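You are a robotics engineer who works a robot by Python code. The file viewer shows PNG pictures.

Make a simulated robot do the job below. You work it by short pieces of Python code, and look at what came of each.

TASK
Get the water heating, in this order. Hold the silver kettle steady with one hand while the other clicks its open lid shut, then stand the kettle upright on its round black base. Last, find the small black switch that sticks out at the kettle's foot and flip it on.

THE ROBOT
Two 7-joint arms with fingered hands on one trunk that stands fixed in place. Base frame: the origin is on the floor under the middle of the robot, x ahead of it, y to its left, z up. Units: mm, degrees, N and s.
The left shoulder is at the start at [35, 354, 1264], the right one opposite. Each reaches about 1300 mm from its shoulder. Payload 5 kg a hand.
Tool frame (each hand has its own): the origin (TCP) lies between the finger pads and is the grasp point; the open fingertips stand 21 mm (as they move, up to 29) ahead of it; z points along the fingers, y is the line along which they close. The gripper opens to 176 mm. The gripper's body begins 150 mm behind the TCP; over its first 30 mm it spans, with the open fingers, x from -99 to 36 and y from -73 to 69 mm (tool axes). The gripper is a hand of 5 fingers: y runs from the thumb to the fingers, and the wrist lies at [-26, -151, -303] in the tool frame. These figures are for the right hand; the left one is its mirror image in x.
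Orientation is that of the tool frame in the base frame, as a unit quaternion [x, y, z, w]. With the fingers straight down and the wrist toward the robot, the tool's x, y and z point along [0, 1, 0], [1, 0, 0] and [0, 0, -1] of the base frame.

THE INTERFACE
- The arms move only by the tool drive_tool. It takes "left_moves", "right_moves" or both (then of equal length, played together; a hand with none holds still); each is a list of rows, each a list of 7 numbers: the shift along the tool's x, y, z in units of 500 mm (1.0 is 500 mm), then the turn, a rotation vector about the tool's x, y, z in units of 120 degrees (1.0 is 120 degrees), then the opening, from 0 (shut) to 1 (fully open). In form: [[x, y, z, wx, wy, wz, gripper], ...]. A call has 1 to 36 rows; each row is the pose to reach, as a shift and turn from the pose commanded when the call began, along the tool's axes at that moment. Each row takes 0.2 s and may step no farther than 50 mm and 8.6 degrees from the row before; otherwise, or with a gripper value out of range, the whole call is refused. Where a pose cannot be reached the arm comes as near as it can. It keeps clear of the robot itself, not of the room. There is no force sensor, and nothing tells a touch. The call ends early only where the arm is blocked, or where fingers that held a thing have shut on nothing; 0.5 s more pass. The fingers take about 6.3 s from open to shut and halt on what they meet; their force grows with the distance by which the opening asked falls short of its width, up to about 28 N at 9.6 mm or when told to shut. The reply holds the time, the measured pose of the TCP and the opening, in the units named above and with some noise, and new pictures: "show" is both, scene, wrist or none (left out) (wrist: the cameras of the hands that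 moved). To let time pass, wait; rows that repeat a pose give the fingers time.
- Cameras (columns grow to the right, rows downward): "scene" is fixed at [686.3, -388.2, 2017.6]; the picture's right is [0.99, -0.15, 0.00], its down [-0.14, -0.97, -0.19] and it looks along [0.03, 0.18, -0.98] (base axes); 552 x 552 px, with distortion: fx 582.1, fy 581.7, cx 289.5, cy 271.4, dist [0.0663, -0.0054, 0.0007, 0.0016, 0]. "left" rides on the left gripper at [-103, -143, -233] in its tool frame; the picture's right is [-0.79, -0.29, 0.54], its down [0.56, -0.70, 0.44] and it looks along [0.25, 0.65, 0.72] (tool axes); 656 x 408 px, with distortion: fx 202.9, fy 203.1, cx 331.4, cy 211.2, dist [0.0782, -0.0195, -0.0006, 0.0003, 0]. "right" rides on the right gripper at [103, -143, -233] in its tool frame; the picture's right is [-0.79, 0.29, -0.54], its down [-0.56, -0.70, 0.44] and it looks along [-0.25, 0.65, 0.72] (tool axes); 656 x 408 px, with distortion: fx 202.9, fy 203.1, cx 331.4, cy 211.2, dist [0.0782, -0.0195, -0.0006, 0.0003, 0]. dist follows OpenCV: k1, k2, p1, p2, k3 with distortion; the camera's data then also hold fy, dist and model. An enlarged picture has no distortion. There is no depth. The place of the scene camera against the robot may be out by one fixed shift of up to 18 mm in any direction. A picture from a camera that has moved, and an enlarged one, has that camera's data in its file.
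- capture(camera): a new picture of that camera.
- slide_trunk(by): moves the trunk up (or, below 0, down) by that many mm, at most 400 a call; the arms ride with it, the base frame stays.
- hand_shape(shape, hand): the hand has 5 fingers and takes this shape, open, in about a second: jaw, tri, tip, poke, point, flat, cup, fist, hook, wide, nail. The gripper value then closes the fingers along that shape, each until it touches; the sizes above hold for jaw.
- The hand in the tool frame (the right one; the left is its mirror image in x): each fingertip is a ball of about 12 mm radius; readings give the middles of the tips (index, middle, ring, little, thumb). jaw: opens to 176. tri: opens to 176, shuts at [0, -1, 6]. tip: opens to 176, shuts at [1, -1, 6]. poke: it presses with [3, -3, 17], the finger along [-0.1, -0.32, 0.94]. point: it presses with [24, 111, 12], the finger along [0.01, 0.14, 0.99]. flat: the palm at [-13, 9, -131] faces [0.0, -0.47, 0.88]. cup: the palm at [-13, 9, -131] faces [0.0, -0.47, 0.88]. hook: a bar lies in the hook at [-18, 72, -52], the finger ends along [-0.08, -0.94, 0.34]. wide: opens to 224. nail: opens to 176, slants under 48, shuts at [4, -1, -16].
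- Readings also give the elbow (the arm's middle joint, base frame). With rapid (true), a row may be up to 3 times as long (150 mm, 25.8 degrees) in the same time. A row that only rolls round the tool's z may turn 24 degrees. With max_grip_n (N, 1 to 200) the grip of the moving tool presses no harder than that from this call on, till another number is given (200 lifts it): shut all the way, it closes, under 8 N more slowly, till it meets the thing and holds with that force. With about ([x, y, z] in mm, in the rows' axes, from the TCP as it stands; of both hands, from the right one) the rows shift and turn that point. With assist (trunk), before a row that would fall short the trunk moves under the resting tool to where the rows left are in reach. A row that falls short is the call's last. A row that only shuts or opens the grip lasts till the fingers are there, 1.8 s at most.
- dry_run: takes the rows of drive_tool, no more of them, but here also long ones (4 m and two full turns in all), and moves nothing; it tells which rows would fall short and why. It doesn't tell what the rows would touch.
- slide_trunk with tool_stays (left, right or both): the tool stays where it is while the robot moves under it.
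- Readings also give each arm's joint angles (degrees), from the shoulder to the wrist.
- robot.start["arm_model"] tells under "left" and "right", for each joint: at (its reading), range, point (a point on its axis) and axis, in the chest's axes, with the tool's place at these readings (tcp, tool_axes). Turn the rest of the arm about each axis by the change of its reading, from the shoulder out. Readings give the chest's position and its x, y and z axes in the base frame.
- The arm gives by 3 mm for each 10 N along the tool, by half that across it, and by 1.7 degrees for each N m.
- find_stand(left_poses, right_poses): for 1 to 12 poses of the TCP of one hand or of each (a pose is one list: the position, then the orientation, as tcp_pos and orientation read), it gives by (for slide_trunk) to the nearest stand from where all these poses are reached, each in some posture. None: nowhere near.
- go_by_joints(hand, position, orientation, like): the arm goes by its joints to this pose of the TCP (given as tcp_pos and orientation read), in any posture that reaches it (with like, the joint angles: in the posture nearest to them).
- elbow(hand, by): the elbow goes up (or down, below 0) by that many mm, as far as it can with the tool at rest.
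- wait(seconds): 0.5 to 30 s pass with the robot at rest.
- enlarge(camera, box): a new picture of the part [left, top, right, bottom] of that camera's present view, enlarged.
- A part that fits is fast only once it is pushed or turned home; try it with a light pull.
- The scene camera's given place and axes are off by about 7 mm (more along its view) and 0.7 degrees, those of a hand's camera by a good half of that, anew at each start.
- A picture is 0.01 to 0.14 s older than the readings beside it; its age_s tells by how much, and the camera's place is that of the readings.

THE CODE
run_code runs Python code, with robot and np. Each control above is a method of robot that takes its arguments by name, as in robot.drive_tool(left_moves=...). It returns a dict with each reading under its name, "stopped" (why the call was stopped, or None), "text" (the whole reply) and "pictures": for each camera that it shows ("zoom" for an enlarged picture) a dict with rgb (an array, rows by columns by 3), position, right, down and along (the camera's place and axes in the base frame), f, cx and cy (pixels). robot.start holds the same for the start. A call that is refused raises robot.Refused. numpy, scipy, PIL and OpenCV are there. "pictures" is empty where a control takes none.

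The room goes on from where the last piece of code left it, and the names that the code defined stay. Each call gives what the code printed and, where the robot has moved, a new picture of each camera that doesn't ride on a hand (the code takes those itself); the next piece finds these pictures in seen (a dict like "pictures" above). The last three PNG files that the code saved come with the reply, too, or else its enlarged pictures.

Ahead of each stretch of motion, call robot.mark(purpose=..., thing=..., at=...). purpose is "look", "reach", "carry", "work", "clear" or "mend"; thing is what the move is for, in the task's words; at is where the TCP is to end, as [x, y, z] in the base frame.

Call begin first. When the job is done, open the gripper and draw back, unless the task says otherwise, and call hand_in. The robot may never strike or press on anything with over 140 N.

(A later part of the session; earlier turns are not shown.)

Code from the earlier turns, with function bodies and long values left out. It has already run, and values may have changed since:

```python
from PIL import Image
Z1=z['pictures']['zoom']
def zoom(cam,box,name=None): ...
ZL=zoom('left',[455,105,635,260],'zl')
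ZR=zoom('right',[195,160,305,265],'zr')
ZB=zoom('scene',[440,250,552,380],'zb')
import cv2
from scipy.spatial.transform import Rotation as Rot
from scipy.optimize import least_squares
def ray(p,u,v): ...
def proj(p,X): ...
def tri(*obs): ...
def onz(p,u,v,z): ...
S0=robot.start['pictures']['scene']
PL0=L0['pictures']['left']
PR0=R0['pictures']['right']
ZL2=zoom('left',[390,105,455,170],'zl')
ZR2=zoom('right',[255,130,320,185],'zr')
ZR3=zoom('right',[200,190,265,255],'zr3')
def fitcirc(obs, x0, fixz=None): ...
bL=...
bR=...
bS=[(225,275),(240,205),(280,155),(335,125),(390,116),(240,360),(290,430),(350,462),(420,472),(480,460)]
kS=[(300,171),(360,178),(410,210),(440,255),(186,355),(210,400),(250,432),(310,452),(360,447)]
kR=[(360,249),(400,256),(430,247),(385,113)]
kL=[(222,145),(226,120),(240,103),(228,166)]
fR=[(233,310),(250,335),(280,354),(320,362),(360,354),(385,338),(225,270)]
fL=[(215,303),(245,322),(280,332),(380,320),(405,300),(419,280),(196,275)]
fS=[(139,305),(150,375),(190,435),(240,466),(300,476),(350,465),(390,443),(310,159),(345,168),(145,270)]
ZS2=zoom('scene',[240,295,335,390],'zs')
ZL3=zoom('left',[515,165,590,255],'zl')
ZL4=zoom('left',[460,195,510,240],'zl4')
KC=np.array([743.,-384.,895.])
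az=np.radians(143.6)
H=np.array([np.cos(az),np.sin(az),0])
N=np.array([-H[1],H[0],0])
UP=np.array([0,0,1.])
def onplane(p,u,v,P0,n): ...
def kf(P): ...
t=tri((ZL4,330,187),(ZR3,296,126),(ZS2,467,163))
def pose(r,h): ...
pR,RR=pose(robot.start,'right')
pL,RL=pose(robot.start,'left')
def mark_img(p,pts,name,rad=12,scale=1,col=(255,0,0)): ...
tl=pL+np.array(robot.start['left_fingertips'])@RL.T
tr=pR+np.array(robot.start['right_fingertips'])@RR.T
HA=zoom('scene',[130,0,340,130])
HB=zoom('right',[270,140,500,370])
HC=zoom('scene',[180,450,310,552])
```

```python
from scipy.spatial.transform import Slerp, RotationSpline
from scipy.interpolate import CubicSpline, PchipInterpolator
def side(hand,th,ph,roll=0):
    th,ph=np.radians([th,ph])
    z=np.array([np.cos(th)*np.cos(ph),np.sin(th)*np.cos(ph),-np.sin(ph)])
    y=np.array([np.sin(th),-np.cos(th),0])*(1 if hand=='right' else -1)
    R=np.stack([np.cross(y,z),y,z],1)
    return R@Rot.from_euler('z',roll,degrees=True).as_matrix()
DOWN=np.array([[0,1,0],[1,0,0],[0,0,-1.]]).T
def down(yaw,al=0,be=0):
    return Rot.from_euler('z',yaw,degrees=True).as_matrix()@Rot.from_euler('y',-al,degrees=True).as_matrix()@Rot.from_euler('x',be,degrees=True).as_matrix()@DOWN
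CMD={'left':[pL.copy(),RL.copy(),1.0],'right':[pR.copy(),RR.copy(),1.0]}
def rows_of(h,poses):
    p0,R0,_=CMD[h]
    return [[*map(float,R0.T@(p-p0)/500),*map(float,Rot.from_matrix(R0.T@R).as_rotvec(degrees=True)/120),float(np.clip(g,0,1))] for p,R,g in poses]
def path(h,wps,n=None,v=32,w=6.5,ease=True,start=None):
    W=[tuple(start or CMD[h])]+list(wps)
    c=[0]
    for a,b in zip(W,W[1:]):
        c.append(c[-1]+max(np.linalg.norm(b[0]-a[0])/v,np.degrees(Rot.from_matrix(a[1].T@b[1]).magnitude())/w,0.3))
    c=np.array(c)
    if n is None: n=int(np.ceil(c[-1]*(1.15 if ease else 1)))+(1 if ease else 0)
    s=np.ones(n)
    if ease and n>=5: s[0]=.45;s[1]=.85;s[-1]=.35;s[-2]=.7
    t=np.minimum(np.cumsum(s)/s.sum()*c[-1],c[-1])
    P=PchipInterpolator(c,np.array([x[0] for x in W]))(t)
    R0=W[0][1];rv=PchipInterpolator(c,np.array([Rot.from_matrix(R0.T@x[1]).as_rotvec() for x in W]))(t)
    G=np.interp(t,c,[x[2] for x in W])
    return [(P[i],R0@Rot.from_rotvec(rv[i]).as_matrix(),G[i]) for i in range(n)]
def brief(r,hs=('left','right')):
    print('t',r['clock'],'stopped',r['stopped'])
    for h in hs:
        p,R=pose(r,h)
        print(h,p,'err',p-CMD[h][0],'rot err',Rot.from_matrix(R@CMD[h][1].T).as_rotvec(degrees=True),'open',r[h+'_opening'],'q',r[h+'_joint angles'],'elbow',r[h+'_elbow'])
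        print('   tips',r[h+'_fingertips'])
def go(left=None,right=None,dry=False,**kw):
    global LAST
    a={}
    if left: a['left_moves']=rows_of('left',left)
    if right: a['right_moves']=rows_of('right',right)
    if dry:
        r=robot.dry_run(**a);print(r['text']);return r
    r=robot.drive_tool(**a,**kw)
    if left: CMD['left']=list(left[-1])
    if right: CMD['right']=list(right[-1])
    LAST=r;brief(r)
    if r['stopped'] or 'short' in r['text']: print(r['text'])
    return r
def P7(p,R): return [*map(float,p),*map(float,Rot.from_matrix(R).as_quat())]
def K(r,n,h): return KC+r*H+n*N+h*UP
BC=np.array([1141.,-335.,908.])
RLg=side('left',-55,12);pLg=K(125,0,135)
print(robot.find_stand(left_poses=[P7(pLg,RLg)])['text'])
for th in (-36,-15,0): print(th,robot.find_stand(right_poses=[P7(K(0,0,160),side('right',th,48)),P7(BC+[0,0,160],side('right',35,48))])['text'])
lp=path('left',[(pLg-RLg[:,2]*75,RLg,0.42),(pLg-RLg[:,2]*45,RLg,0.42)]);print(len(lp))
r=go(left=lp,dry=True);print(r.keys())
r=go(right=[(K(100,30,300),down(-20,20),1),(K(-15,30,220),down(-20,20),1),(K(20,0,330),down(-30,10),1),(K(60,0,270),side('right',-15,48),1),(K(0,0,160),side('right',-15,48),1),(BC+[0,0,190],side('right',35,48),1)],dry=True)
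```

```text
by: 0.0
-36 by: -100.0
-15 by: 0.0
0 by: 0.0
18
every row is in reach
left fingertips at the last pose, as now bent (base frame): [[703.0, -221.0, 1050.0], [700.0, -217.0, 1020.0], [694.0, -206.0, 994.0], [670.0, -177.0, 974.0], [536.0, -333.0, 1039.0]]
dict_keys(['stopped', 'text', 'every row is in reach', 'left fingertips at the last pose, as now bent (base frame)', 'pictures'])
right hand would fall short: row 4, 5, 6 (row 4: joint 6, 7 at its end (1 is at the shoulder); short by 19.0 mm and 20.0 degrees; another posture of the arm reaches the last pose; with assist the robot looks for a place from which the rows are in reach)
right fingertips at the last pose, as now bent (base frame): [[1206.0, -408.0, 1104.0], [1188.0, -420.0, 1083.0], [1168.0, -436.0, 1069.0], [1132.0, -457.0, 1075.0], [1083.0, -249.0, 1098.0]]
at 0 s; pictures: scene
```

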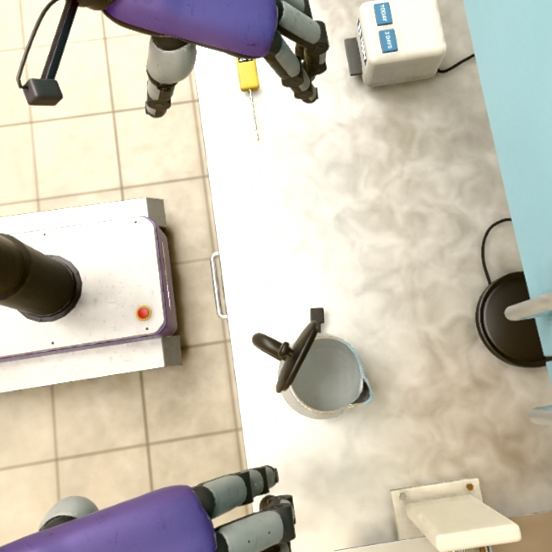

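```python
AM=robot.start['arm_model']
CH=[np.array(robot.start['chest position']),np.array(robot.start['chest axes']).T]
def fk(h,q,full=False):
    m=AM[h];R=np.eye(3);t=np.zeros(3);pts=[]
    for i in range(7):
        a=np.array(m['axis'][i]);a=a/np.linalg.norm(a);p=np.array(m['point'][i])
        pts.append(CH[0]+CH[1]@(R@p+t))
        Ri=Rot.from_rotvec(a*np.radians(q[i]-m['at'][i])).as_matrix()
        t=t+R@(p-Ri@p);R=R@Ri
    P=CH[0]+CH[1]@(R@np.array(m['tcp'])+t);RT=CH[1]@R@np.array(m['tool_axes']).T
    return (P,RT,np.array(pts)) if full else (P,RT)
def ik(h,p,R,q0,wq=0.02,bounds=True,elb=None):
    rg=np.array(AM[h]['range'])
    def res(q):
        P,RT,pts=fk(h,q,True)
        r=[P-p,Rot.from_matrix(RT@R.T).as_rotvec()*400,(q-q0)*wq]
        if elb is not None: r.append((pts[3]-elb)*0.01)
        return np.concatenate(r)
    s=least_squares(res,np.clip(q0,rg[:,0]+.1,rg[:,1]-.1),bounds=(rg[:,0],rg[:,1]) if bounds else (-np.inf,np.inf))
    return s.x,np.linalg.norm(s.fun[:6])
qR=np.array(robot.start['right_joint angles']);qL=np.array(robot.start['left_joint angles'])
print(fk('right',qR)[0],fk('left',qL)[0])
tests={'prepush':(K(100,30,300),down(-20,20)),'closed':(K(-15,30,220),down(-20,20))}
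for th in (-36,-15,0,15): tests['grasp%d'%th]=(K(0,0,160),side('right',th,48))
tests['place']=(BC+[0,0,160],side('right',35,48))
for k,(p,R) in tests.items():
    print(k);q=qR.copy()
    for a in (80,50,20,-10,-40,-70,-100):
        e=np.array([300,-354-400*np.cos(np.radians(a)),1264+400*np.sin(np.radians(a))])
        q,err=ik('right',p,R,q,wq=0.001,bounds=False,elb=e);pts=fk('right',q,True)[2]
        print('  ',a,q,round(err,1),pts[3],pts[5])
```

```text
[ 522.1 -491.3 1384.1] [ 644.7  -10.2 1320.3]
prepush
   80 [ 175.4   20.  -158.7  138.6   68.   -48.9  123. ] 0.0 [ 134.9 -513.  1729.1] [ 405.4 -289.7 1427.9]
   50 [ 155.5   45.1 -132.8  138.6   65.2  -78.6  108.9] 0.0 [ 231.  -689.4 1581.5] [ 405.4 -289.7 1427.9]
   20 [ 121.    55.   -94.2  138.6   57.9 -101.2   96.8] 0.0 [ 316.4 -743.  1409. ] [ 405.4 -289.7 1427.9]
   -10 [  86.1   49.   -55.6  138.6   45.6 -119.8   81.3] 0.0 [ 385.  -712.1 1241.1] [ 405.4 -289.7 1427.9]
   -40 [  66.    32.8  -31.4  138.6   24.2 -133.6   57.1] 0.0 [ 431.3 -609.2 1094.8] [ 405.4 -289.7 1427.9]
   -70 [  56.1   12.1  -16.5  138.6   -7.6 -137.2   22.7] 0.0 [ 446.7 -449.2  995.9] [ 405.4 -289.7 1427.9]
   -100 [  51.9  -10.1   -5.4  138.6  -35.6 -128.1   -7.9] 0.0 [ 427.  -264.2  966.8] [ 405.4 -289.7 1427.9]
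closed
   80 [ 164.1    9.9 -174.9  130.5   43.8  -36.   144.5] 0.0 [ 231.9 -437.4 1717.6] [ 498.  -358.  1347.9]
   50 [ 155.7   38.4 -154.5  130.5   51.4  -60.1  115.9] 0.0 [ 250.8 -652.8 1604.3] [ 498.  -358.  1347.9]
   20 [ 126.1   58.7 -116.   130.5   46.7  -82.8   95.4] 0.0 [ 285.6 -764.4 1406.7] [ 497.9 -358.  1347.9]
   -10 [  76.3   57.3  -58.4  130.5   35.4 -101.2   74.6] 0.0 [ 323.5 -758.2 1196. ] [ 497.9 -358.  1347.9]
   -40 [  51.6   38.7  -25.8  130.5   17.9 -113.2   50. ] 0.0 [ 355.2 -654.5 1023.3] [ 497.9 -358.  1347.9]
   -70 [  43.7   15.8   -8.6  130.5   -3.9 -116.4   21.8] 0.0 [ 374.7 -485.3  920.9] [ 497.9 -358.  1347.9]
   -100 [  43.    -8.     4.8  130.5  -24.4 -110.    -5.1] 0.0 [ 378.6 -288.8  906.7] [ 497.9 -357.9 1347.9]
grasp-36
   80 [ 137.7    1.9 -151.2  103.   108.5  -84.2  206.6] 0.0 [ 414.8 -354.3 1590.9] [ 651.8 -131.6 1262.4]
   50 [ 125.6   17.2 -132.   103.    93.6 -104.6  210.6] 0.0 [ 458.6 -476.2 1502.5] [ 651.8 -131.6 1262.4]
   20 [ 107.6   26.9 -108.2  103.    77.6 -125.2  208.8] 0.0 [ 484.7 -549.7 1367.2] [ 651.8 -131.6 1262.4]
   -10 [  85.9   28.4  -80.9  103.    53.8 -144.3  196.8] 0.0 [ 488.1 -560.9 1210.8] [ 651.8 -131.6 1262.4]
   -40 [  66.2   21.2  -55.5  103.     7.2 -155.3  161. ] 0.0 [ 468.2 -507.4 1065.5] [ 651.8 -131.6 1262.3]
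   -70 [  52.1    7.6  -35.   103.   -45.3 -148.1  119. ] 0.0 [ 429.  -400.2  959.2] [ 651.8 -131.6 1262.3]
   -100 [  43.3  -10.4  -17.5  103.   -73.7 -129.4  102.5] 0.0 [ 376.  -254.4  912.3] [ 651.8 -131.6 1262.3]
grasp-15
   80 [ 144.     5.6 -153.5  117.8   91.2  -72.5  204.4] 0.0 [ 376.6 -387.6 1629.3] [ 567.4 -181.  1262.4]
   50 [ 131.1   23.2 -135.2  117.8   79.1  -95.6  202.5] 0.0 [ 422.  -527.9 1531.2] [ 567.4 -181.  1262.4]
   20 [ 110.6   34.9 -110.3  117.8   64.7 -117.4  195.1] 0.0 [ 448.8 -612.2 1379.7] [ 567.4 -181.  1262.4]
   -10 [  84.3   36.8  -79.8  117.8   42.1 -136.   178.1] 0.0 [ 452.2 -625.  1204.5] [ 567.4 -181.  1262.4]
   -40 [  61.2   28.   -52.4  117.8    3.7 -145.2  144.6] 0.0 [ 431.5 -563.8 1041.7] [ 567.4 -181.  1262.3]
   -70 [  45.9   12.1  -32.2  117.8  -37.2 -138.3  108.8] 0.0 [ 390.7 -440.5  923. ] [ 567.4 -181.  1262.3]
   -100 [  36.8   -8.3  -16.3  117.8  -62.7 -119.7   89. ] 0.0 [ 335.7 -272.9  873. ] [ 567.4 -181.  1262.3]
grasp0
   80 [ 148.5    7.9 -158.4  126.2   76.   -62.9  203.9] 0.0 [ 346.9 -410.3 1652.5] [ 520.9 -233.4 1262.4]
   50 [ 136.1   28.  -140.4  126.2   67.4  -86.6  195.8] 0.0 [ 386.1 -568.9 1550.4] [ 520.9 -233.4 1262.4]
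   20 [ 113.8   42.  -113.5  126.2   55.3 -108.3  184.1] 0.0 [ 409.  -663.9 1388.4] [ 520.9 -233.4 1262.4]
   -10 [  82.6   44.3  -78.1  126.2   35.9 -125.9  164.9] 0.0 [ 411.7 -678.3 1200.4] [ 520.9 -233.4 1262.4]
   -40 [  56.4   33.7  -47.6  126.2    5.5 -134.8  134.8] 0.0 [ 393.6 -609.5 1025.6] [ 520.9 -233.4 1262.3]
   -70 [  41.1   15.2  -27.1  126.2  -27.8 -129.9  101.7] 0.0 [ 358.1 -469.9  900. ] [ 520.9 -233.4 1262.3]
   -100 [  33.1   -7.6  -11.9  126.2  -51.4 -113.1   78.3] 0.0 [ 310.8 -281.8  853.4] [ 520.9 -233.4 1262.3]
grasp15
   80 [ 152.7    9.1 -166.5  132.1   56.8  -51.8  206.1] 0.0 [ 317.9 -425.2 1671.8] [ 489.5 -296.  1262.4]
   50 [ 142.6   32.4 -149.   132.1   54.9  -74.2  189.2] 0.0 [ 340.9 -606.5 1571. ] [ 489.5 -296.  1262.4]
   20 [ 119.1   49.9 -119.7  132.1   46.9  -94.9  172.5] 0.0 [ 354.2 -716.6 1398.6] [ 489.4 -296.  1262.4]
   -10 [  79.5   53.2  -74.7  132.1   32.5 -111.9  151.8] 0.0 [ 355.3 -733.4 1195.7] [ 489.4 -296.  1262.4]
   -40 [  49.6   39.3  -39.2  132.1   10.3 -121.7  124.2] 0.0 [ 344.  -653.4 1007.8] [ 489.4 -296.  1262.3]
   -70 [  35.9   17.3  -18.8  132.1  -15.9 -120.4   92.9] 0.0 [ 322.4 -492.3  878.6] [ 489.4 -296.  1262.3]
   -100 [  30.8   -8.    -4.2  132.1  -37.3 -107.7   65.8] 0.0 [ 295.1 -282.8  843.1] [ 489.5 -296.  1262.3]
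place
   80 [ 126.1    4.8 -170.3   67.9   90.9  -18.1  145.1] 0.0 [ 473.7 -390.8 1503.3] [ 872.6 -339.  1275.4]
   50 [ 119.7   19.6 -143.4   67.9   71.5  -35.2  139.2] 0.0 [ 476.5 -501.5 1449.8] [ 872.6 -339.  1275.4]
   20 [ 105.8   29.4 -112.3   67.9   55.3  -50.6  128. ] 0.0 [ 479.1 -570.3 1348.6] [ 872.6 -339.  1275.3]
   -10 [ 87.6  30.8 -77.8  67.9  38.6 -63.2 114.1] 0.0 [ 480.8 -579.7 1227.4] [ 872.6 -339.  1275.3]
   -40 [ 72.   23.2 -45.6  67.9  20.5 -71.7  98. ] 0.0 [ 481.2 -528.  1117.8] [ 872.6 -339.  1275.3]
   -70 [ 63.4   9.8 -18.   67.9   1.3 -74.9  80.6] 0.0 [ 480.2 -429.  1048.1] [ 872.6 -339.  1275.3]
   -100 [ 61.9  -5.9   7.3  67.9 -18.1 -72.4  63. ] 0.0 [ 478.1 -308.2 1036.3] [ 872.6 -339.  1275.3]
at 0 s; pictures: none, as the robot has not moved
```

```python
_fk=fk
OFF={}
for h,q,p,R in (('right',qR,pR,RR),('left',qL,pL,RL)):
    P,RT=_fk(h,q);OFF[h]=(RT.T@(p-P),RT.T@R);print(OFF[h][0])
def fk(h,q,full=False):
    P,RT,pts=_fk(h,q,True);P=P+RT@OFF[h][0];RT=RT@OFF[h][1]
    return (P,RT,pts) if full else (P,RT)
def best(h,p,R,q0):
    rg=np.array(AM[h]['range']);q=q0.copy();out=[];sg=-1 if h=='right' else 1
    for a in range(40,-111,-15):
        e=np.array([300,sg*(354+400*np.cos(np.radians(a))),CH[0][2]+400*np.sin(np.radians(a))])
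        q,err=ik(h,p,R,q,wq=0.001,bounds=False,elb=e)
        out.append((min((q-rg[:,0]).min(),(rg[:,1]-q).min())-err,a,q.copy()))
    return max(out,key=lambda x:x[0])
hp=np.array([(60,174),(76,181),(92,185),(105,183),(115,177),(124,153),(127,113),(128,60),(119,45),(78,31)])
hp=np.concatenate([np.linspace(a,b,5) for a,b in zip(hp,hp[1:])])
def clear(p,R,openw):
    pts=np.array([K(r,0,h) for r,h in hp]);T=(pts-p)@R
    s=(176-openw)/2/88
    th=[((0,-35,-150),22),((0,-48+25*s,-110),27),((0,-72+45*s,-68),18),((0,-92+70*s,-25),15),((0,-101+88*s,6),13)]
    sp=np.concatenate([np.linspace([*a[0],a[1]],[*b[0],b[1]],6) for a,b in zip(th,th[1:])])
    d=(np.linalg.norm(T[:,None]-sp[None,:,:3],axis=2)-sp[None,:,3]-12).min()
    lid=np.array([K(66*np.cos(a),66*np.sin(a),201) for a in np.linspace(0,6.28,60)]);TL=(lid-p)@R
    dl=(np.linalg.norm(TL[:,None]-sp[None,:,:3],axis=2)-sp[None,:,3]).min()
    palm=((T-[-13,9,-131])@[0,-.47,.88]-12).min()
    return np.array([d,dl,palm])
z0=CH[0][2]
for th,ph in [(-30,40),(-20,45),(-10,50),(0,50),(10,55)]:
    p,R=K(3,0,158),side('right',th,ph)
    print(th,ph,'clear handle/lid/palm',clear(p,R,130),clear(p+[0,0,12],R,128))
    for dz in (0,150,300):
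        CH[0][2]=z0+dz;b=best('right',p,R,qR);print('    ',dz,round(b[0],1),b[1],b[2])
CH[0][2]=z0
```

```text
[-0.4 20.6 10.2]
[-0.  17.9 12. ]
-30 40 clear handle/lid/palm [15.1 -2.4 27.6] [25.  -4.8 34.4]
     0 -1.8 -110 [  36.2  -16.   -17.9  107.6  -79.4 -116.8  104.3]
     150 3.1 -110 [  25.   -12.5  -19.5  103.6  -72.6 -111.8  120.4]
     300 10.7 -110 [  17.8  -10.6  -19.    94.   -67.9 -104.2  136.4]
-20 45 clear handle/lid/palm [13.8 -5.2 43.7] [23.9 -6.2 51.2]
     0 0.2 -110 [  35.3  -15.8  -16.1  114.1  -73.5 -114.8   92.9]
     150 7.3 -110 [  22.6  -12.4  -17.4  110.8  -67.4 -107.7  108.5]
     300 12.0 -110 [ 14.  -11.  -16.3 101.9 -64.3 -97.8 123.4]
-10 50 clear handle/lid/palm [13.3 -6.9 60.3] [23.2 -6.4 68.4]
     0 1.3 -110 [  35.3  -16.   -13.1  119.   -67.4 -113.7   80.9]
     150 9.8 -110 [  21.1  -13.1  -14.1  116.4  -61.8 -104.2   95.6]
     300 10.3 -110 [ 11.2 -12.6 -12.1 108.2 -59.9 -91.5 109. ]
0 50 clear handle/lid/palm [ 6.3 -6.1 72.7] [14.9 -6.7 80.8]
     0 5.2 -110 [  32.9  -15.7  -10.7  125.2  -60.  -109.8   72.7]
     150 9.2 -110 [ 17.4 -13.7 -10.9 122.5 -55.4 -97.2  86.2]
     300 15.7 -95 [ 12.7   6.8 -23.9 114.  -41.  -99.2 113.9]
10 55 clear handle/lid/palm [ 2.2 -8.  87.4] [10.  -6.7 96. ]
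     0 4.4 -110 [  34.7  -16.3   -5.9  127.5  -53.3 -110.6   59.8]
     150 7.4 -95 [  21.    -0.1  -14.9  125.5  -38.6 -107.5   83.7]
     300 21.4 -95 [ 10.2   4.  -16.9 117.5 -36.4 -93.6  97.8]
at 0 s; pictures: none, as the robot has not moved
```

```python
def inv(th,ph): return side('left',th,ph)
tests={'prepush':(K(105,30,300),inv(-36,80)),'closed':(K(-15,30,220),inv(-36,85)),
'pregrasp':(K(80,0,215),inv(-36,38)),'grasp':(K(12,0,150),inv(-36,38)),
'place0':(BC+[-12,0,150],inv(0,38)),'place10':(BC+[-12,0,150],inv(10,38))}
for k,(p,R) in tests.items():
    print(k);q=qR.copy()
    for a in (30,10,-10,-30,-60):
        e=np.array([300,-354-400*np.cos(np.radians(a)),1264+400*np.sin(np.radians(a))])
        q,err=ik('right',p,R,q,wq=0.001,bounds=False,elb=e);pts=fk('right',q,True)[2]
        print('  ',a,q,round(err,1),pts[3],pts[5])
r=go(right=[(p,R,1) for p,R in tests.values()],dry=True)
for ph in (30,35,40):
  for h0 in (140,150,160):
    for th in (-36,-31): print(ph,h0,th,clear(K(12,0,h0),inv(th,ph),131))
```

```text
prepush
   30 [ 145.7   65.7 -120.7  119.3  110.2  -57.7   -6.7] 0.0 [ 192.9 -797.  1438.6] [ 514.8 -472.  1505.1]
   10 [ 98.9  66.7 -64.9 119.3  98.  -77.   -1.5] 0.0 [ 260.5 -800.3 1302. ] [ 514.8 -472.  1505.1]
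   -10 [ 74.7  56.6 -33.4 119.3  89.6 -93.2  -0.5] 0.0 [ 321.  -760.7 1200.5] [ 514.8 -472.  1505.1]
   -30 [  65.7   44.4  -17.3  119.3   82.1 -107.5   -1.5] 0.0 [ 373.6 -696.8 1126.6] [ 514.8 -472.  1505.1]
   -60 [  61.8   25.4   -1.9  119.3   68.6 -127.7   -7.4] 0.0 [ 438.9 -567.8 1059.3] [ 514.8 -472.  1505.1]
closed
   30 [ 149.1   57.1 -144.8  103.5  130.5  -44.7  -32.7] 0.0 [ 222.6 -762.6 1486.6] [ 633.4 -559.2 1426.4]
   10 [107.6  67.3 -88.8 103.5 106.  -65.  -19.4] 0.0 [ 254.1 -801.5 1320.9] [ 633.4 -559.2 1426.4]
   -10 [ 70.8  59.1 -39.8 103.5  91.  -84.4 -16.4] 0.0 [ 301.3 -771.2 1184.5] [ 633.4 -559.2 1426.4]
   -30 [  58.9   45.6  -17.   103.5   79.1 -100.8  -17.9] 0.0 [ 349.3 -704.  1091.6] [ 633.4 -559.2 1426.4]
   -60 [  55.8   25.8    2.3  103.5   60.8 -120.9  -25.7] 0.0 [ 413.  -573.9 1020.2] [ 633.3 -559.2 1426.4]
pregrasp
   30 [ 143.8   56.1 -135.8  145.1   37.1  -60.1   34.4] 0.0 [ 246.3 -755.2 1478.6] [ 390.6 -344.9 1322. ]
   10 [110.5  64.8 -98.7 145.1  39.8 -72.3  17.8] 0.0 [ 270.9 -791.3 1331.8] [ 390.6 -344.9 1322. ]
   -10 [ 72.2  60.8 -56.6 145.1  38.9 -84.3   2.9] 0.0 [ 293.9 -776.  1185.9] [ 390.6 -344.9 1322. ]
   -30 [ 51.4  48.3 -32.  145.1  35.1 -95.5 -11.7] 0.0 [ 313.1 -715.  1055.9] [ 390.6 -344.9 1322. ]
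   -60 [  39.2   24.8  -13.5  145.1   24.2 -109.1  -35.8] 0.0 [ 331.3 -557.   915.5] [ 390.6 -344.9 1322. ]
grasp
   30 [ 323.9  127.5 -330.2  138.4   22.5  -50.6   43.5] 0.0 [ 262.1 -739.9 1490.2] [ 445.3 -385.3 1257. ]
   10 [ 297.7  114.1 -298.3  138.4   29.5  -59.5   21.5] 0.0 [ 255.1 -797.3 1345. ] [ 445.3 -385.3 1257. ]
   -10 [ 249.6  113.6 -244.7  138.4   32.   -70.     2.2] 0.0 [ 251.9 -799.2 1186.3] [ 445.3 -385.3 1257. ]
   -30 [ 221.4  126.8 -210.8  138.4   30.7  -80.7  -15.7] 0.0 [ 253.2 -743.6 1037. ] [ 445.3 -385.3 1257. ]
   -60 [ 209.1  153.4 -188.7  138.4   23.1  -94.6  -42.6] 0.0 [ 262.8 -573.4  876.2] [ 445.3 -385.3 1257. ]
place0
   30 [ 111.2   32.1 -130.3   56.8  178.8  -30.5 -134.5] 0.0 [ 459.1 -596.5 1376.1] [ 900.9 -511.  1270. ]
   10 [ 100.1   36.8 -103.8   56.8  142.4  -34.2 -114.9] 0.0 [ 454.3 -625.4 1305.3] [ 900.9 -511.1 1270. ]
   -10 [  87.    36.7  -75.4   56.8  113.5  -43.2 -103.7] 0.0 [ 454.9 -625.  1227. ] [ 900.9 -511.1 1270. ]
   -30 [  76.    31.9  -48.9   56.8   91.6  -54.1 -100.5] 0.0 [ 460.7 -595.1 1156.4] [ 900.9 -511.1 1270. ]
   -60 [  67.3   19.6  -16.3   56.8   65.1  -69.5 -104.1] 0.0 [ 476.  -512.5 1087.7] [ 900.9 -511.  1270. ]
place10
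   30 [ 107.    28.6 -129.5   43.   184.3  -47.7 -144. ] 0.1 [ 479.7 -569.2 1348.1] [ 934.9 -548.  1270. ]
   10 [  98.5   32.2 -103.4   43.   155.1  -49.3 -132.5] 0.0 [ 475.3 -591.2 1295.8] [ 934.9 -548.  1270. ]
   -10 [  88.6   32.2  -75.8   43.   127.5  -55.  -123.6] 0.1 [ 475.7 -590.8 1237.3] [ 934.9 -548.  1270. ]
   -30 [  80.2   28.4  -49.7   43.   103.6  -62.9 -119.1] 0.1 [ 480.9 -568.2 1185. ] [ 934.9 -548.  1270. ]
   -60 [  73.5   18.9  -16.4   43.    73.5  -75.2 -119.4] 0.1 [ 494.3 -507.1 1136.1] [ 934.9 -548.  1270. ]
every row is in reach
right fingertips at the last pose, as now bent (base frame): [[1107.0, -235.0, 1049.0], [1126.0, -231.0, 1072.0], [1138.0, -228.0, 1099.0], [1130.0, -233.0, 1140.0], [1147.0, -432.0, 1059.0]]
30 140 -36 [ 5.  17.6 12.4]
30 140 -31 [12.7 17.   8.5]
30 150 -36 [ 8.7 13.3 16.8]
30 150 -31 [15.8 12.8 12.9]
30 160 -36 [14.   8.9 21.2]
30 160 -31 [20.3  8.  17.3]
35 140 -36 [ 7.5 12.1 14.3]
35 140 -31 [14.3 11.4 10.4]
35 150 -36 [12.4  8.8 19.3]
35 150 -31 [18.6  8.1 15.4]
35 160 -36 [18.6  5.4 24.3]
35 160 -31 [24.   4.7 20.5]
40 140 -36 [10.6  6.6 16.8]
40 140 -31 [16.6  6.2 12.9]
40 150 -36 [16.4  5.  22.5]
40 150 -31 [21.9  4.1 18.6]
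40 160 -36 [23.3  2.2 28.1]
40 160 -31 [28.3  1.6 24.2]
at 0 s; pictures: scene
```

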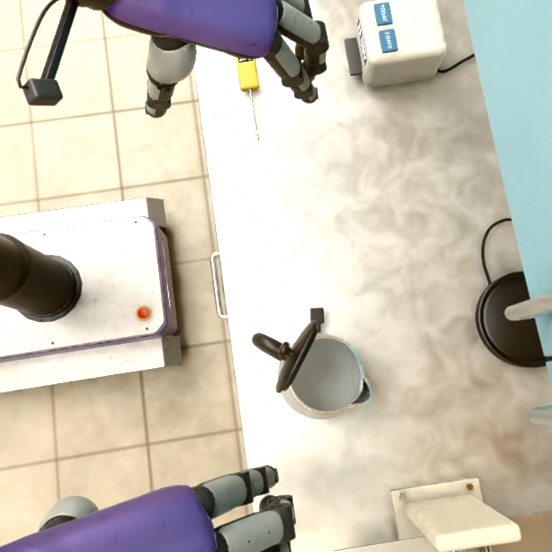

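```python
robot.mark(purpose='reach',thing='silver kettle and its open lid',at=list(map(float,K(105,30,300))))
r=robot.hand_shape(shape='poke',hand='right');print(r['text'])
def cap(c,name=None,s=2):
    p=robot.capture(camera=c)['pictures'][c]
    if name: Image.fromarray(p['rgb']).resize((int(p['rgb'].shape[1]*s),int(p['rgb'].shape[0]*s)),Image.LANCZOS).save(name+'.png')
    return p
p=cap('right','a')
```

```text
clock: 1.6
left_tcp_pos: [662.4, -9.6, 1310.4]
left_orientation: [0.708, 0.707, 0.001, -0.001]
left_opening: 175.4
left_shape: jaw
left_fingertips: [[-10.3, 99.9, 6.2], [18.6, 99.0, 6.8], [48.0, 100.8, 0.0], [75.0, 97.8, -31.1], [-0.3, -100.0, 4.1]]
left_joint angles: [106.5, 11.2, -60.6, 101.0, 68.3, -116.6, 78.2]
left_elbow: [514.6, 420.9, 1392.8]
right_tcp_pos: [541.1, -490.4, 1375.2]
right_orientation: [0.708, 0.706, -0.004, 0.0]
right_opening: 0.0
right_shape: poke
right_fingertips: [[3.4, 6.8, 6.5], [-14.9, -7.3, -78.7], [-44.0, -12.7, -88.5], [-66.5, -15.6, -101.5], [16.5, -0.5, -68.7]]
right_joint angles: [105.7, 65.8, -42.6, 117.8, 91.9, -116.2, 48.0]
right_elbow: [247.8, -799.1, 1339.0]
trunk travel left (down, up): [-423.0, 378.0]
chest position: [32.1, -0.2, 1264.1]
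chest axes: [[0.9973, -0.0004, -0.0729], [0.0004, 1.0, 0.0001], [0.0729, -0.0001, 0.9973]]
at 2 s; pictures: scene, a.png
```

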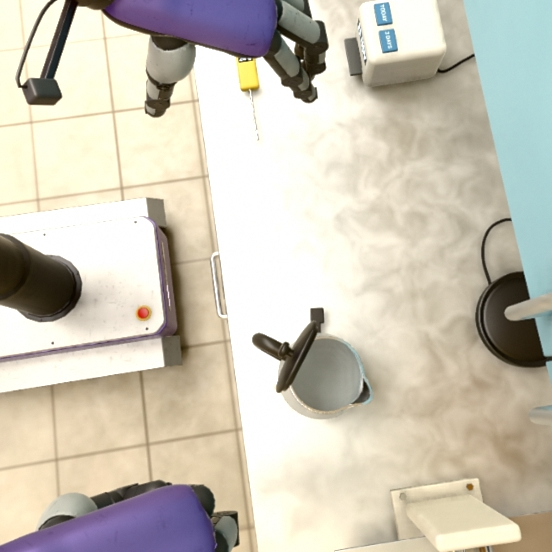

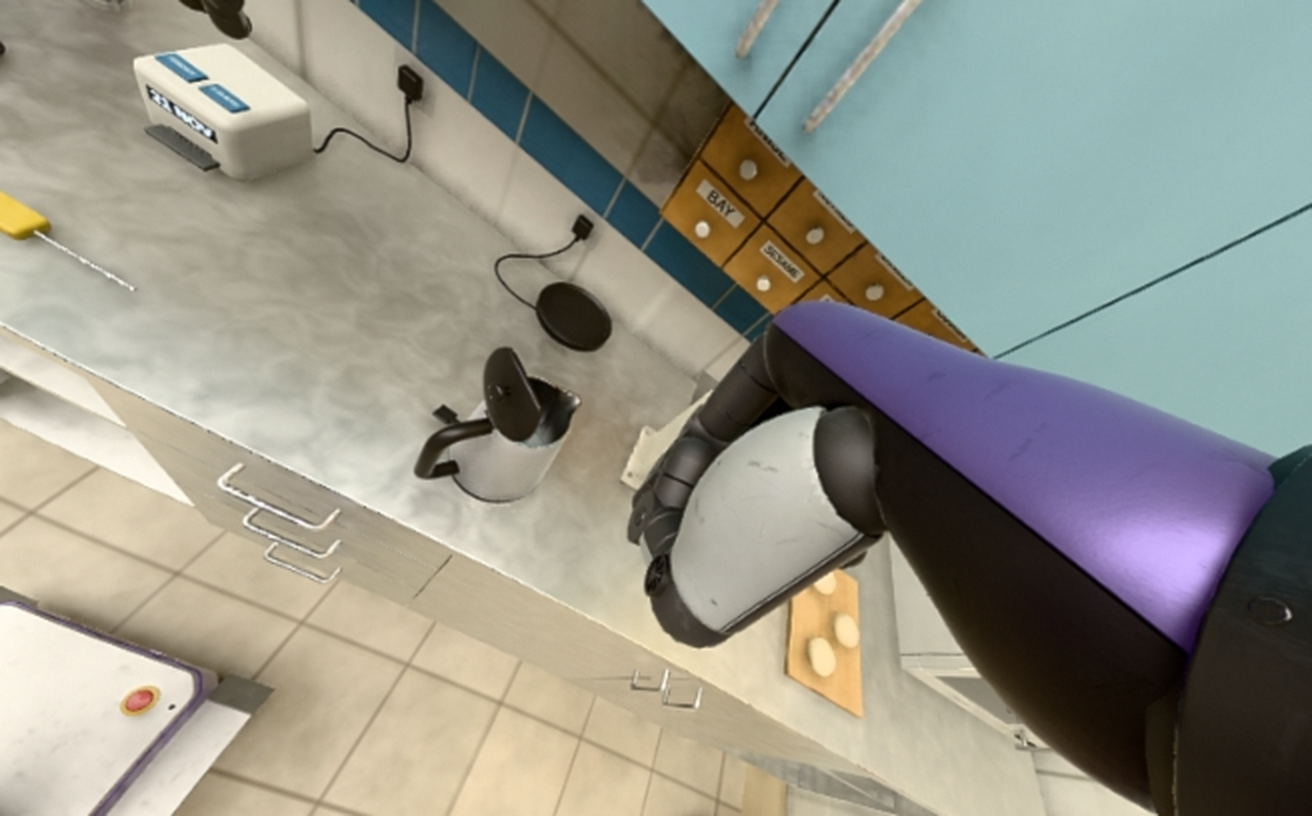

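```python
def tx(a): return Rot.from_euler('x',a,degrees=True).as_matrix()
Rpush=inv(-36,78)@tx(-10)
print('finger dir',Rpush@np.array([-.1,-.32,.94]), 'wrist',Rpush@np.array([-26,-175,-311]))
TIP=np.array([3.4,6.8,6.5])
lp=path('left',[(pLg-RLg[:,2]*95+[0,0,10],RLg,0.45),(pLg-RLg[:,2]*50,RLg,0.42)],n=20)
rp=path('right',[(K(125,-10,350)-Rpush@TIP,Rpush,1),(K(105,-33,305)-Rpush@TIP,Rpush,1)],n=20)
go(left=lp,right=rp,dry=True)
robot.mark(purpose='reach',thing='handle of the silver kettle',at=list(map(float,pLg)))
r=go(left=lp,right=rp)
PL1=cap('left','a');PR1=cap('right','b')
```

```text
finger dir [ 0.2 -0.3 -0.9] wrist [-158.9 -164.4  275.3]
every row is in reach
left fingertips at the last pose, as now bent (base frame): [[701.0, -217.0, 1051.0], [698.0, -213.0, 1021.0], [691.0, -202.0, 995.0], [667.0, -173.0, 975.0], [534.0, -329.0, 1040.0]]
right fingertips at the last pose, as now bent (base frame): [[675.0, -294.0, 1201.0], [659.0, -317.0, 1287.0], [676.0, -339.0, 1300.0], [688.0, -353.0, 1317.0], [640.0, -295.0, 1269.0]]
Traceback (most recent call last):
  File "code12", line 9, in <module>
    r=go(left=lp,right=rp)
  File "code7", line 43, in go
    r=robot.drive_tool(**a,**kw)
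Refused: row 3 steps farther than a row can; nothing moved
at 2 s; pictures: scene
```

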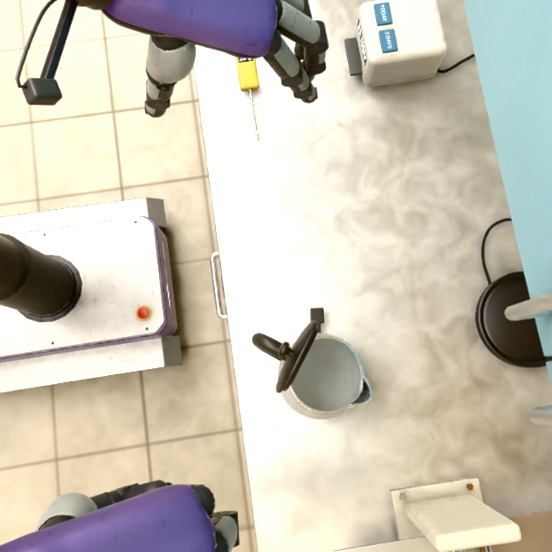

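```python
def path(h,wps,n=None,v=32,w=6.5,ease=True,start=None):
    W=[tuple(start or CMD[h])]+list(wps)
    def cost(a,b): return max(np.linalg.norm(b[0]-a[0])/v,np.degrees(Rot.from_matrix(a[1].T@b[1]).magnitude())/w)
    c=np.concatenate([[0],np.cumsum([max(cost(a,b),.05) for a,b in zip(W,W[1:])])])
    fP=PchipInterpolator(c,np.array([x[0] for x in W]));R0=W[0][1]
    fR=PchipInterpolator(c,np.array([Rot.from_matrix(R0.T@x[1]).as_rotvec() for x in W]))
    at=lambda t:(fP(t),R0@Rot.from_rotvec(fR(t)).as_matrix(),float(np.interp(t,c,[x[2] for x in W])))
    tt=np.linspace(0,c[-1],300);D=[at(t) for t in tt]
    L=np.concatenate([[0],np.cumsum([cost(a,b)+1e-6 for a,b in zip(D,D[1:])])])
    if n is None: n=int(np.ceil(L[-1]+(1.65 if ease else 0)))
    s=np.ones(n)
    if ease and n>=5: s[0]=.45;s[1]=.85;s[-1]=.35;s[-2]=.7
    return [at(t) for t in np.interp(np.cumsum(s)/s.sum()*L[-1],L,tt)]
def steps(h,P):
    Q=[tuple(CMD[h])]+P
    return len(P),max(np.linalg.norm(b[0]-a[0]) for a,b in zip(Q,Q[1:])),max(np.degrees(Rot.from_matrix(a[1].T@b[1]).magnitude()) for a,b in zip(Q,Q[1:]))
lp=path('left',[(pLg-RLg[:,2]*95+[0,0,10],RLg,0.45),(pLg-RLg[:,2]*50,RLg,0.42)],n=20)
rp=path('right',[(K(125,-10,350)-Rpush@TIP,Rpush,1),(K(105,-33,305)-Rpush@TIP,Rpush,1)],n=20)
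print(steps('left',lp),steps('right',rp))
go(left=lp,right=rp,dry=True)
r=go(left=lp,right=rp)
PL1=cap('left','a');PR1=cap('right','b')
```

```text
(20, np.float64(28.748777776479), np.float64(5.840083718588944)) (20, np.float64(20.676524705251644), np.float64(4.200876006846927))
every row is in reach
left fingertips at the last pose, as now bent (base frame): [[701.0, -217.0, 1051.0], [698.0, -213.0, 1021.0], [691.0, -202.0, 995.0], [667.0, -173.0, 975.0], [534.0, -329.0, 1040.0]]
right fingertips at the last pose, as now bent (base frame): [[675.0, -294.0, 1201.0], [659.0, -317.0, 1287.0], [676.0, -339.0, 1300.0], [688.0, -353.0, 1317.0], [640.0, -295.0, 1269.0]]
t 6.8 stopped None
left [ 613.7 -269.3 1040.6] err [-0.6  0.5  0.2] rot err [-0.1  0.1  0.1] open 74.9 q [51.5, -0.3, -84.4, 117.1, -29.1, -93.8, 151.0] elbow [408.5, 312.4, 930.7]
   tips [[-9.6, 49.9, 7.0], [19.2, 50.5, 7.5], [48.0, 49.7, -0.1], [74.3, 53.9, -21.0], [-0.1, -50.6, 5.1]]
right [ 672.7 -303.  1206. ] err [-2.6 -0.2  0.2] rot err [-0. -0.  0.] open 0.0 q [86.9, 62.5, -52.1, 121.9, 90.2, -72.2, 1.2] elbow [291.1, -783.7, 1257.1]
   tips [[3.9, -2.5, 4.3], [-14.4, -7.8, -81.9], [-44.4, -12.1, -96.8], [-65.9, -14.7, -108.0], [12.0, -5.4, -71.2]]
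at 7 s; pictures: scene, a.png, b.png
```

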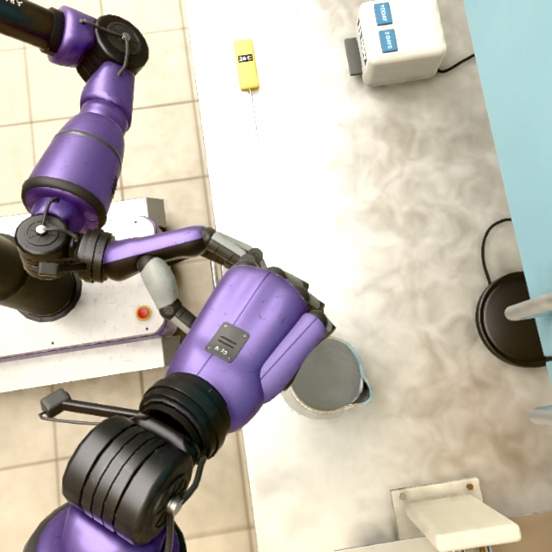

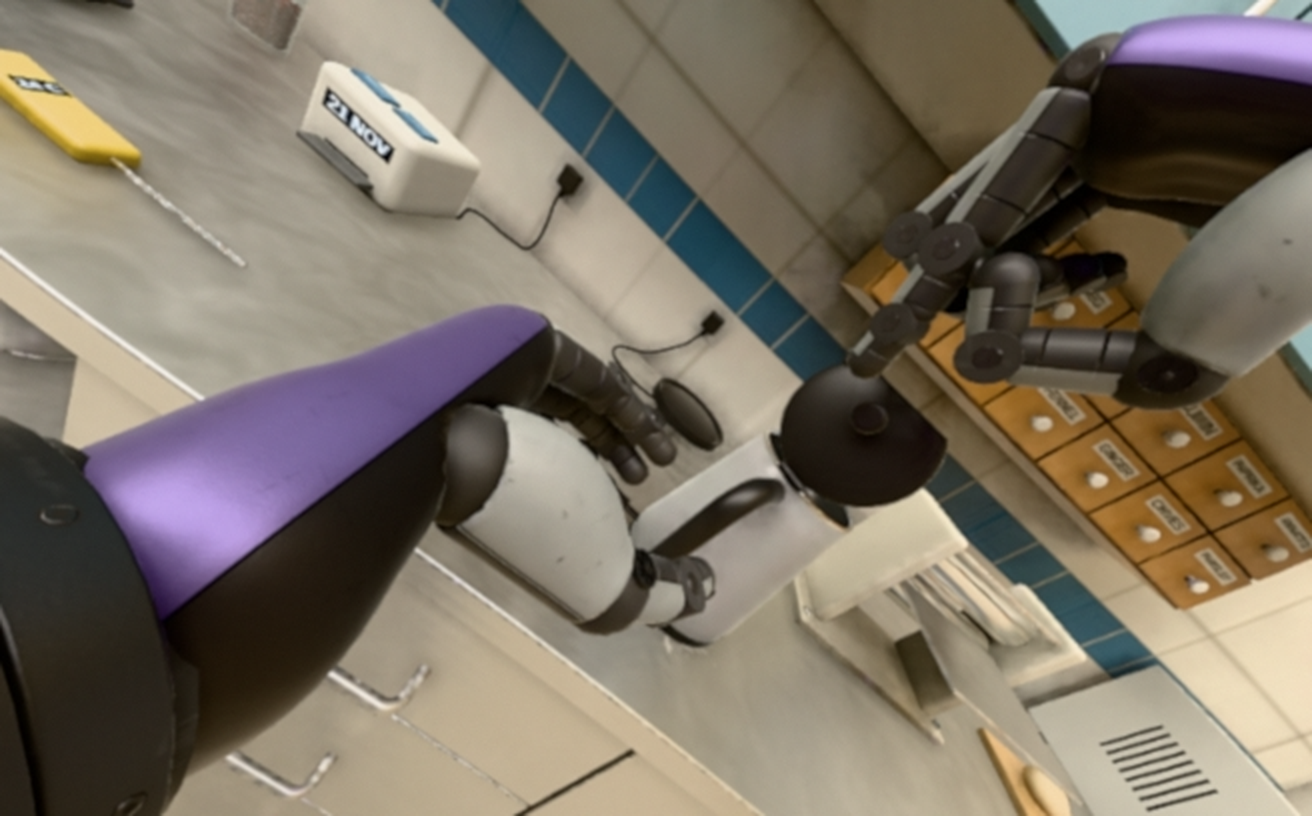

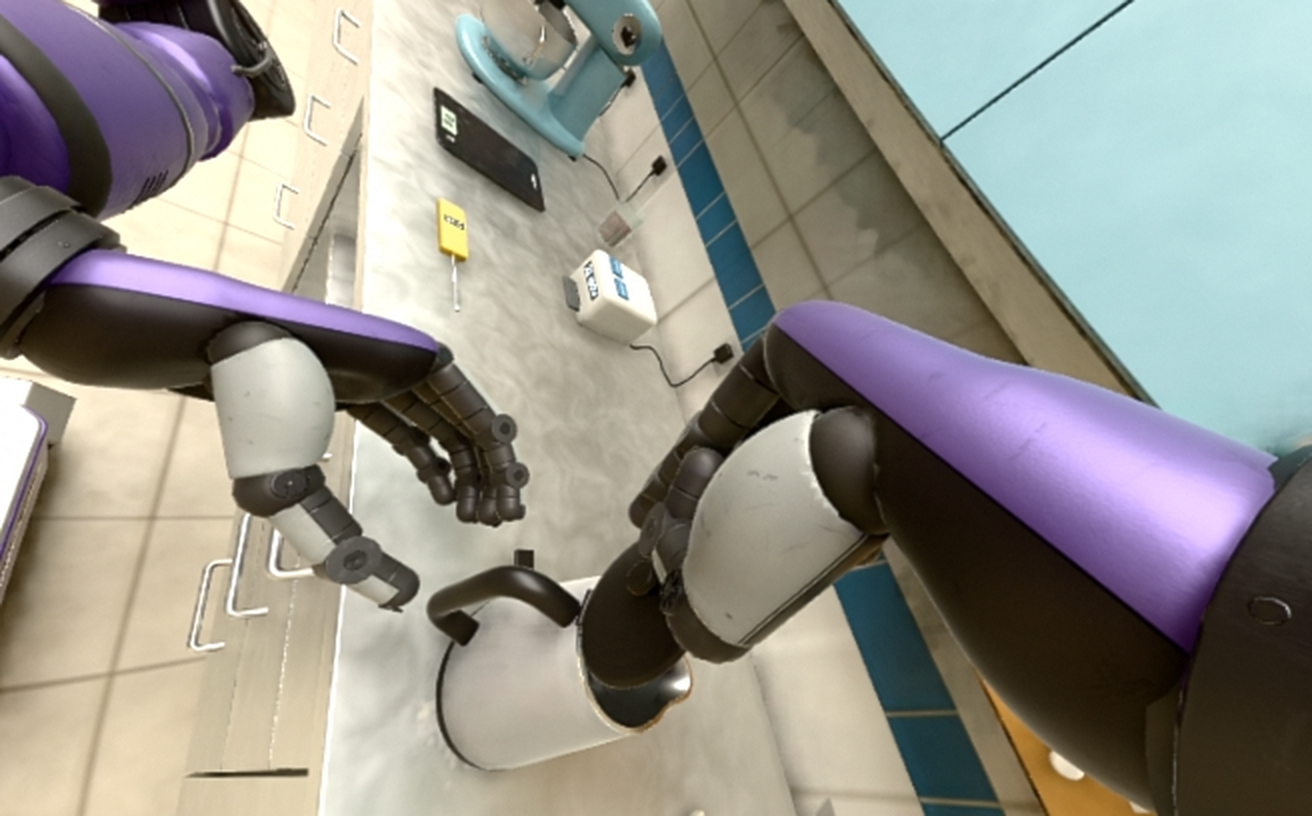

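```python
def circ(r,h,C=None):
    C=KC if C is None else C
    a=np.linspace(0,2*np.pi,73);return C+np.stack([r*np.cos(a),r*np.sin(a),h+0*a],1)
def overlay(p,lines,name,scale=2,pts=()):
    im=cv2.resize(np.ascontiguousarray(p['rgb']),None,fx=scale,fy=scale,interpolation=cv2.INTER_CUBIC)
    for L in lines:
        uv=(proj(p,L)+.5)*scale-.5
        cv2.polylines(im,[np.round(uv).astype(np.int32)],False,(0,255,0),1,cv2.LINE_AA)
    for X in pts:
        u,v=(proj(p,X)[0]+.5)*scale;d=(X-p['position'])@p['along']
        cv2.circle(im,(int(u),int(v)),max(1,int(12*p['f']/d*scale)),(255,0,0),1)
    Image.fromarray(im).save(name+'.png')
def tips(r,h): p,R=pose(r,h);return p+np.array(r[h+'_fingertips'])@R.T
def lidpt(al,u,n,t):
    a=np.radians(al);return K(65-u*np.cos(a)+t*np.sin(a),n,199+u*np.sin(a)+t*np.cos(a))
def lidline(al,t=0): return np.array([lidpt(al,min(65-63*np.cos(a),104),63*np.sin(a),t) for a in np.linspace(0,2*np.pi,60)])
model=[circ(79,0),circ(62,190),np.array([K(r,0,h) for r,h in hp]),lidline(80),np.array([K(59,0,270),K(74,0,274)])]
A1=zoom('left',[305,160,490,335]);B1=zoom('right',[185,235,365,395])
T=np.concatenate([tips(r,'left'),tips(r,'right')[:1]])
overlay(A1,model,'a',pts=T);overlay(B1,model,'b',pts=T)
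```

```text
at 7 s; pictures: a.png, b.png
```

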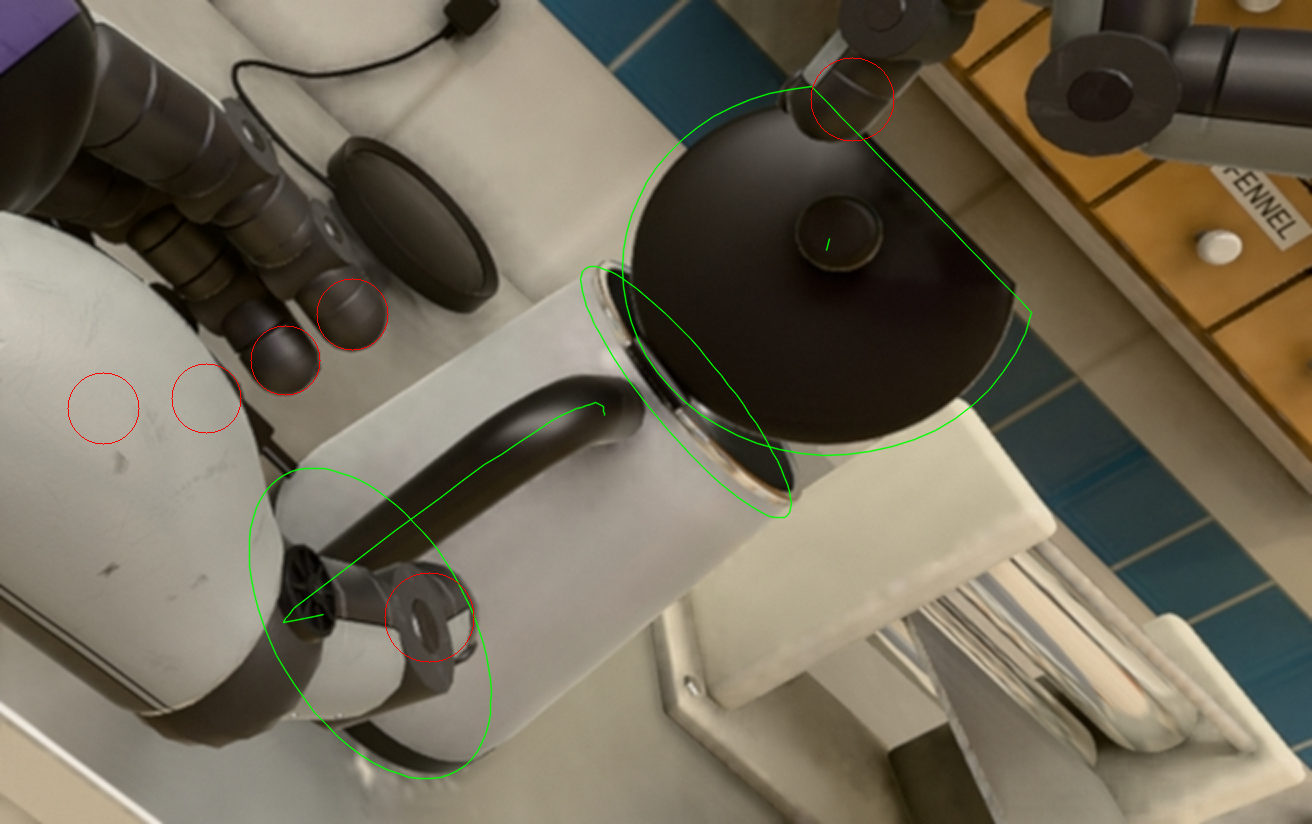

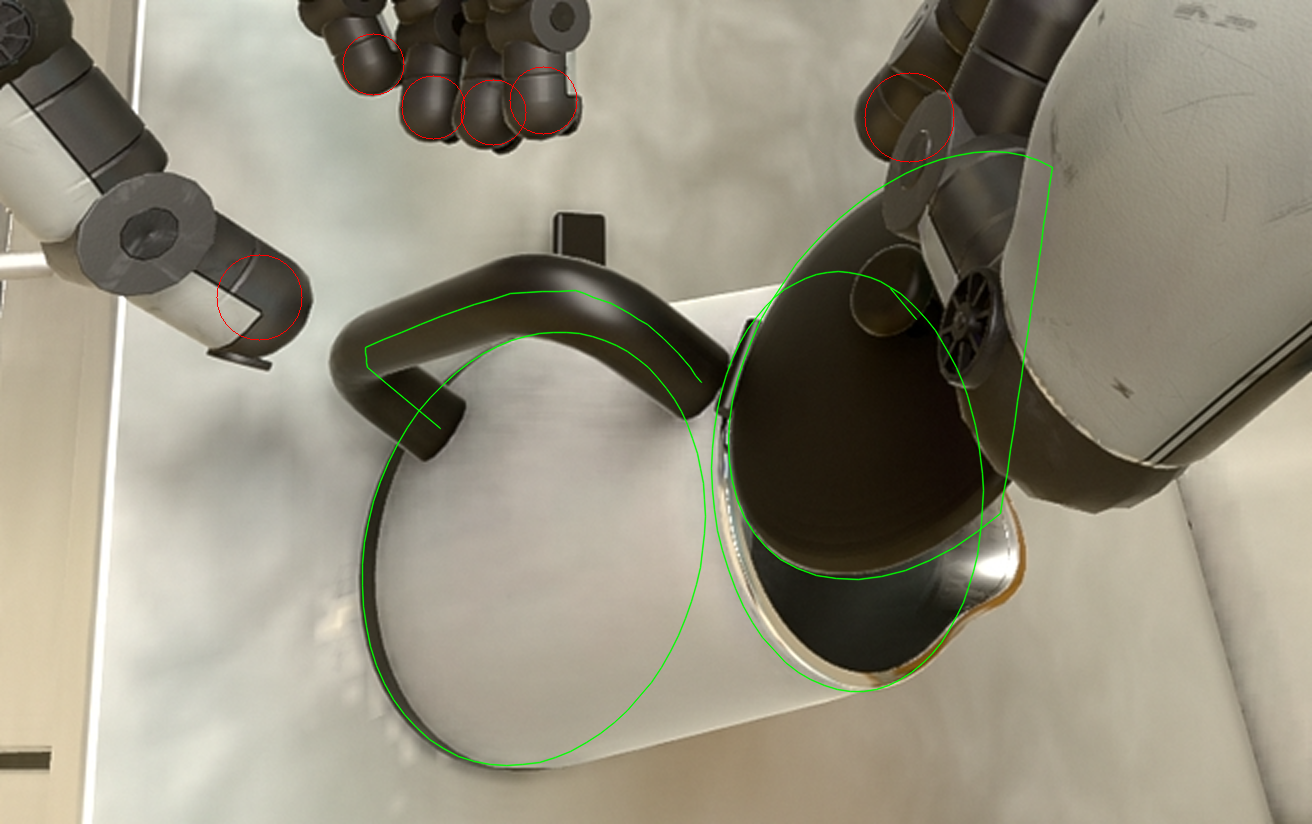

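```python
pLg=K(126,0,136)
lp=path('left',[(pLg,RLg,0.27)],n=5)+[(pLg,RLg,0.0)]*2
r=go(left=lp)
A2=zoom('left',[305,140,520,335]);B2=zoom('right',[170,215,365,395])
T=np.concatenate([tips(r,'left'),tips(r,'right')[:1]])
overlay(A2,model,'a',pts=T);overlay(B2,model,'b',pts=T)
```

```text
t 10.2 stopped None
left [ 642.  -307.6 1031.7] err [0.4 1.6 0.7] rot err [ 0.3 -0.3  0. ] open 16.1 q [52.1, -3.5, -83.7, 110.1, -28.7, -90.2, 152.1] elbow [410.8, 287.3, 940.8]
   tips [[-10.7, 17.5, 6.5], [20.6, 18.2, 7.4], [48.8, 15.0, 0.2], [73.9, 16.1, -21.7], [-0.1, -25.3, 5.2]]
right [ 672.6 -303.  1206.2] err [-2.7 -0.2  0.4] rot err [-0. -0.  0.] open 0.0 q [86.8, 62.6, -52.1, 121.9, 90.2, -72.2, 1.1] elbow [288.4, -784.7, 1255.9]
   tips [[3.9, -2.5, 4.3], [-14.4, -7.8, -81.9], [-44.4, -12.1, -96.8], [-65.9, -14.7, -108.0], [12.0, -5.4, -71.2]]
at 10 s; pictures: scene, a.png, b.png
```

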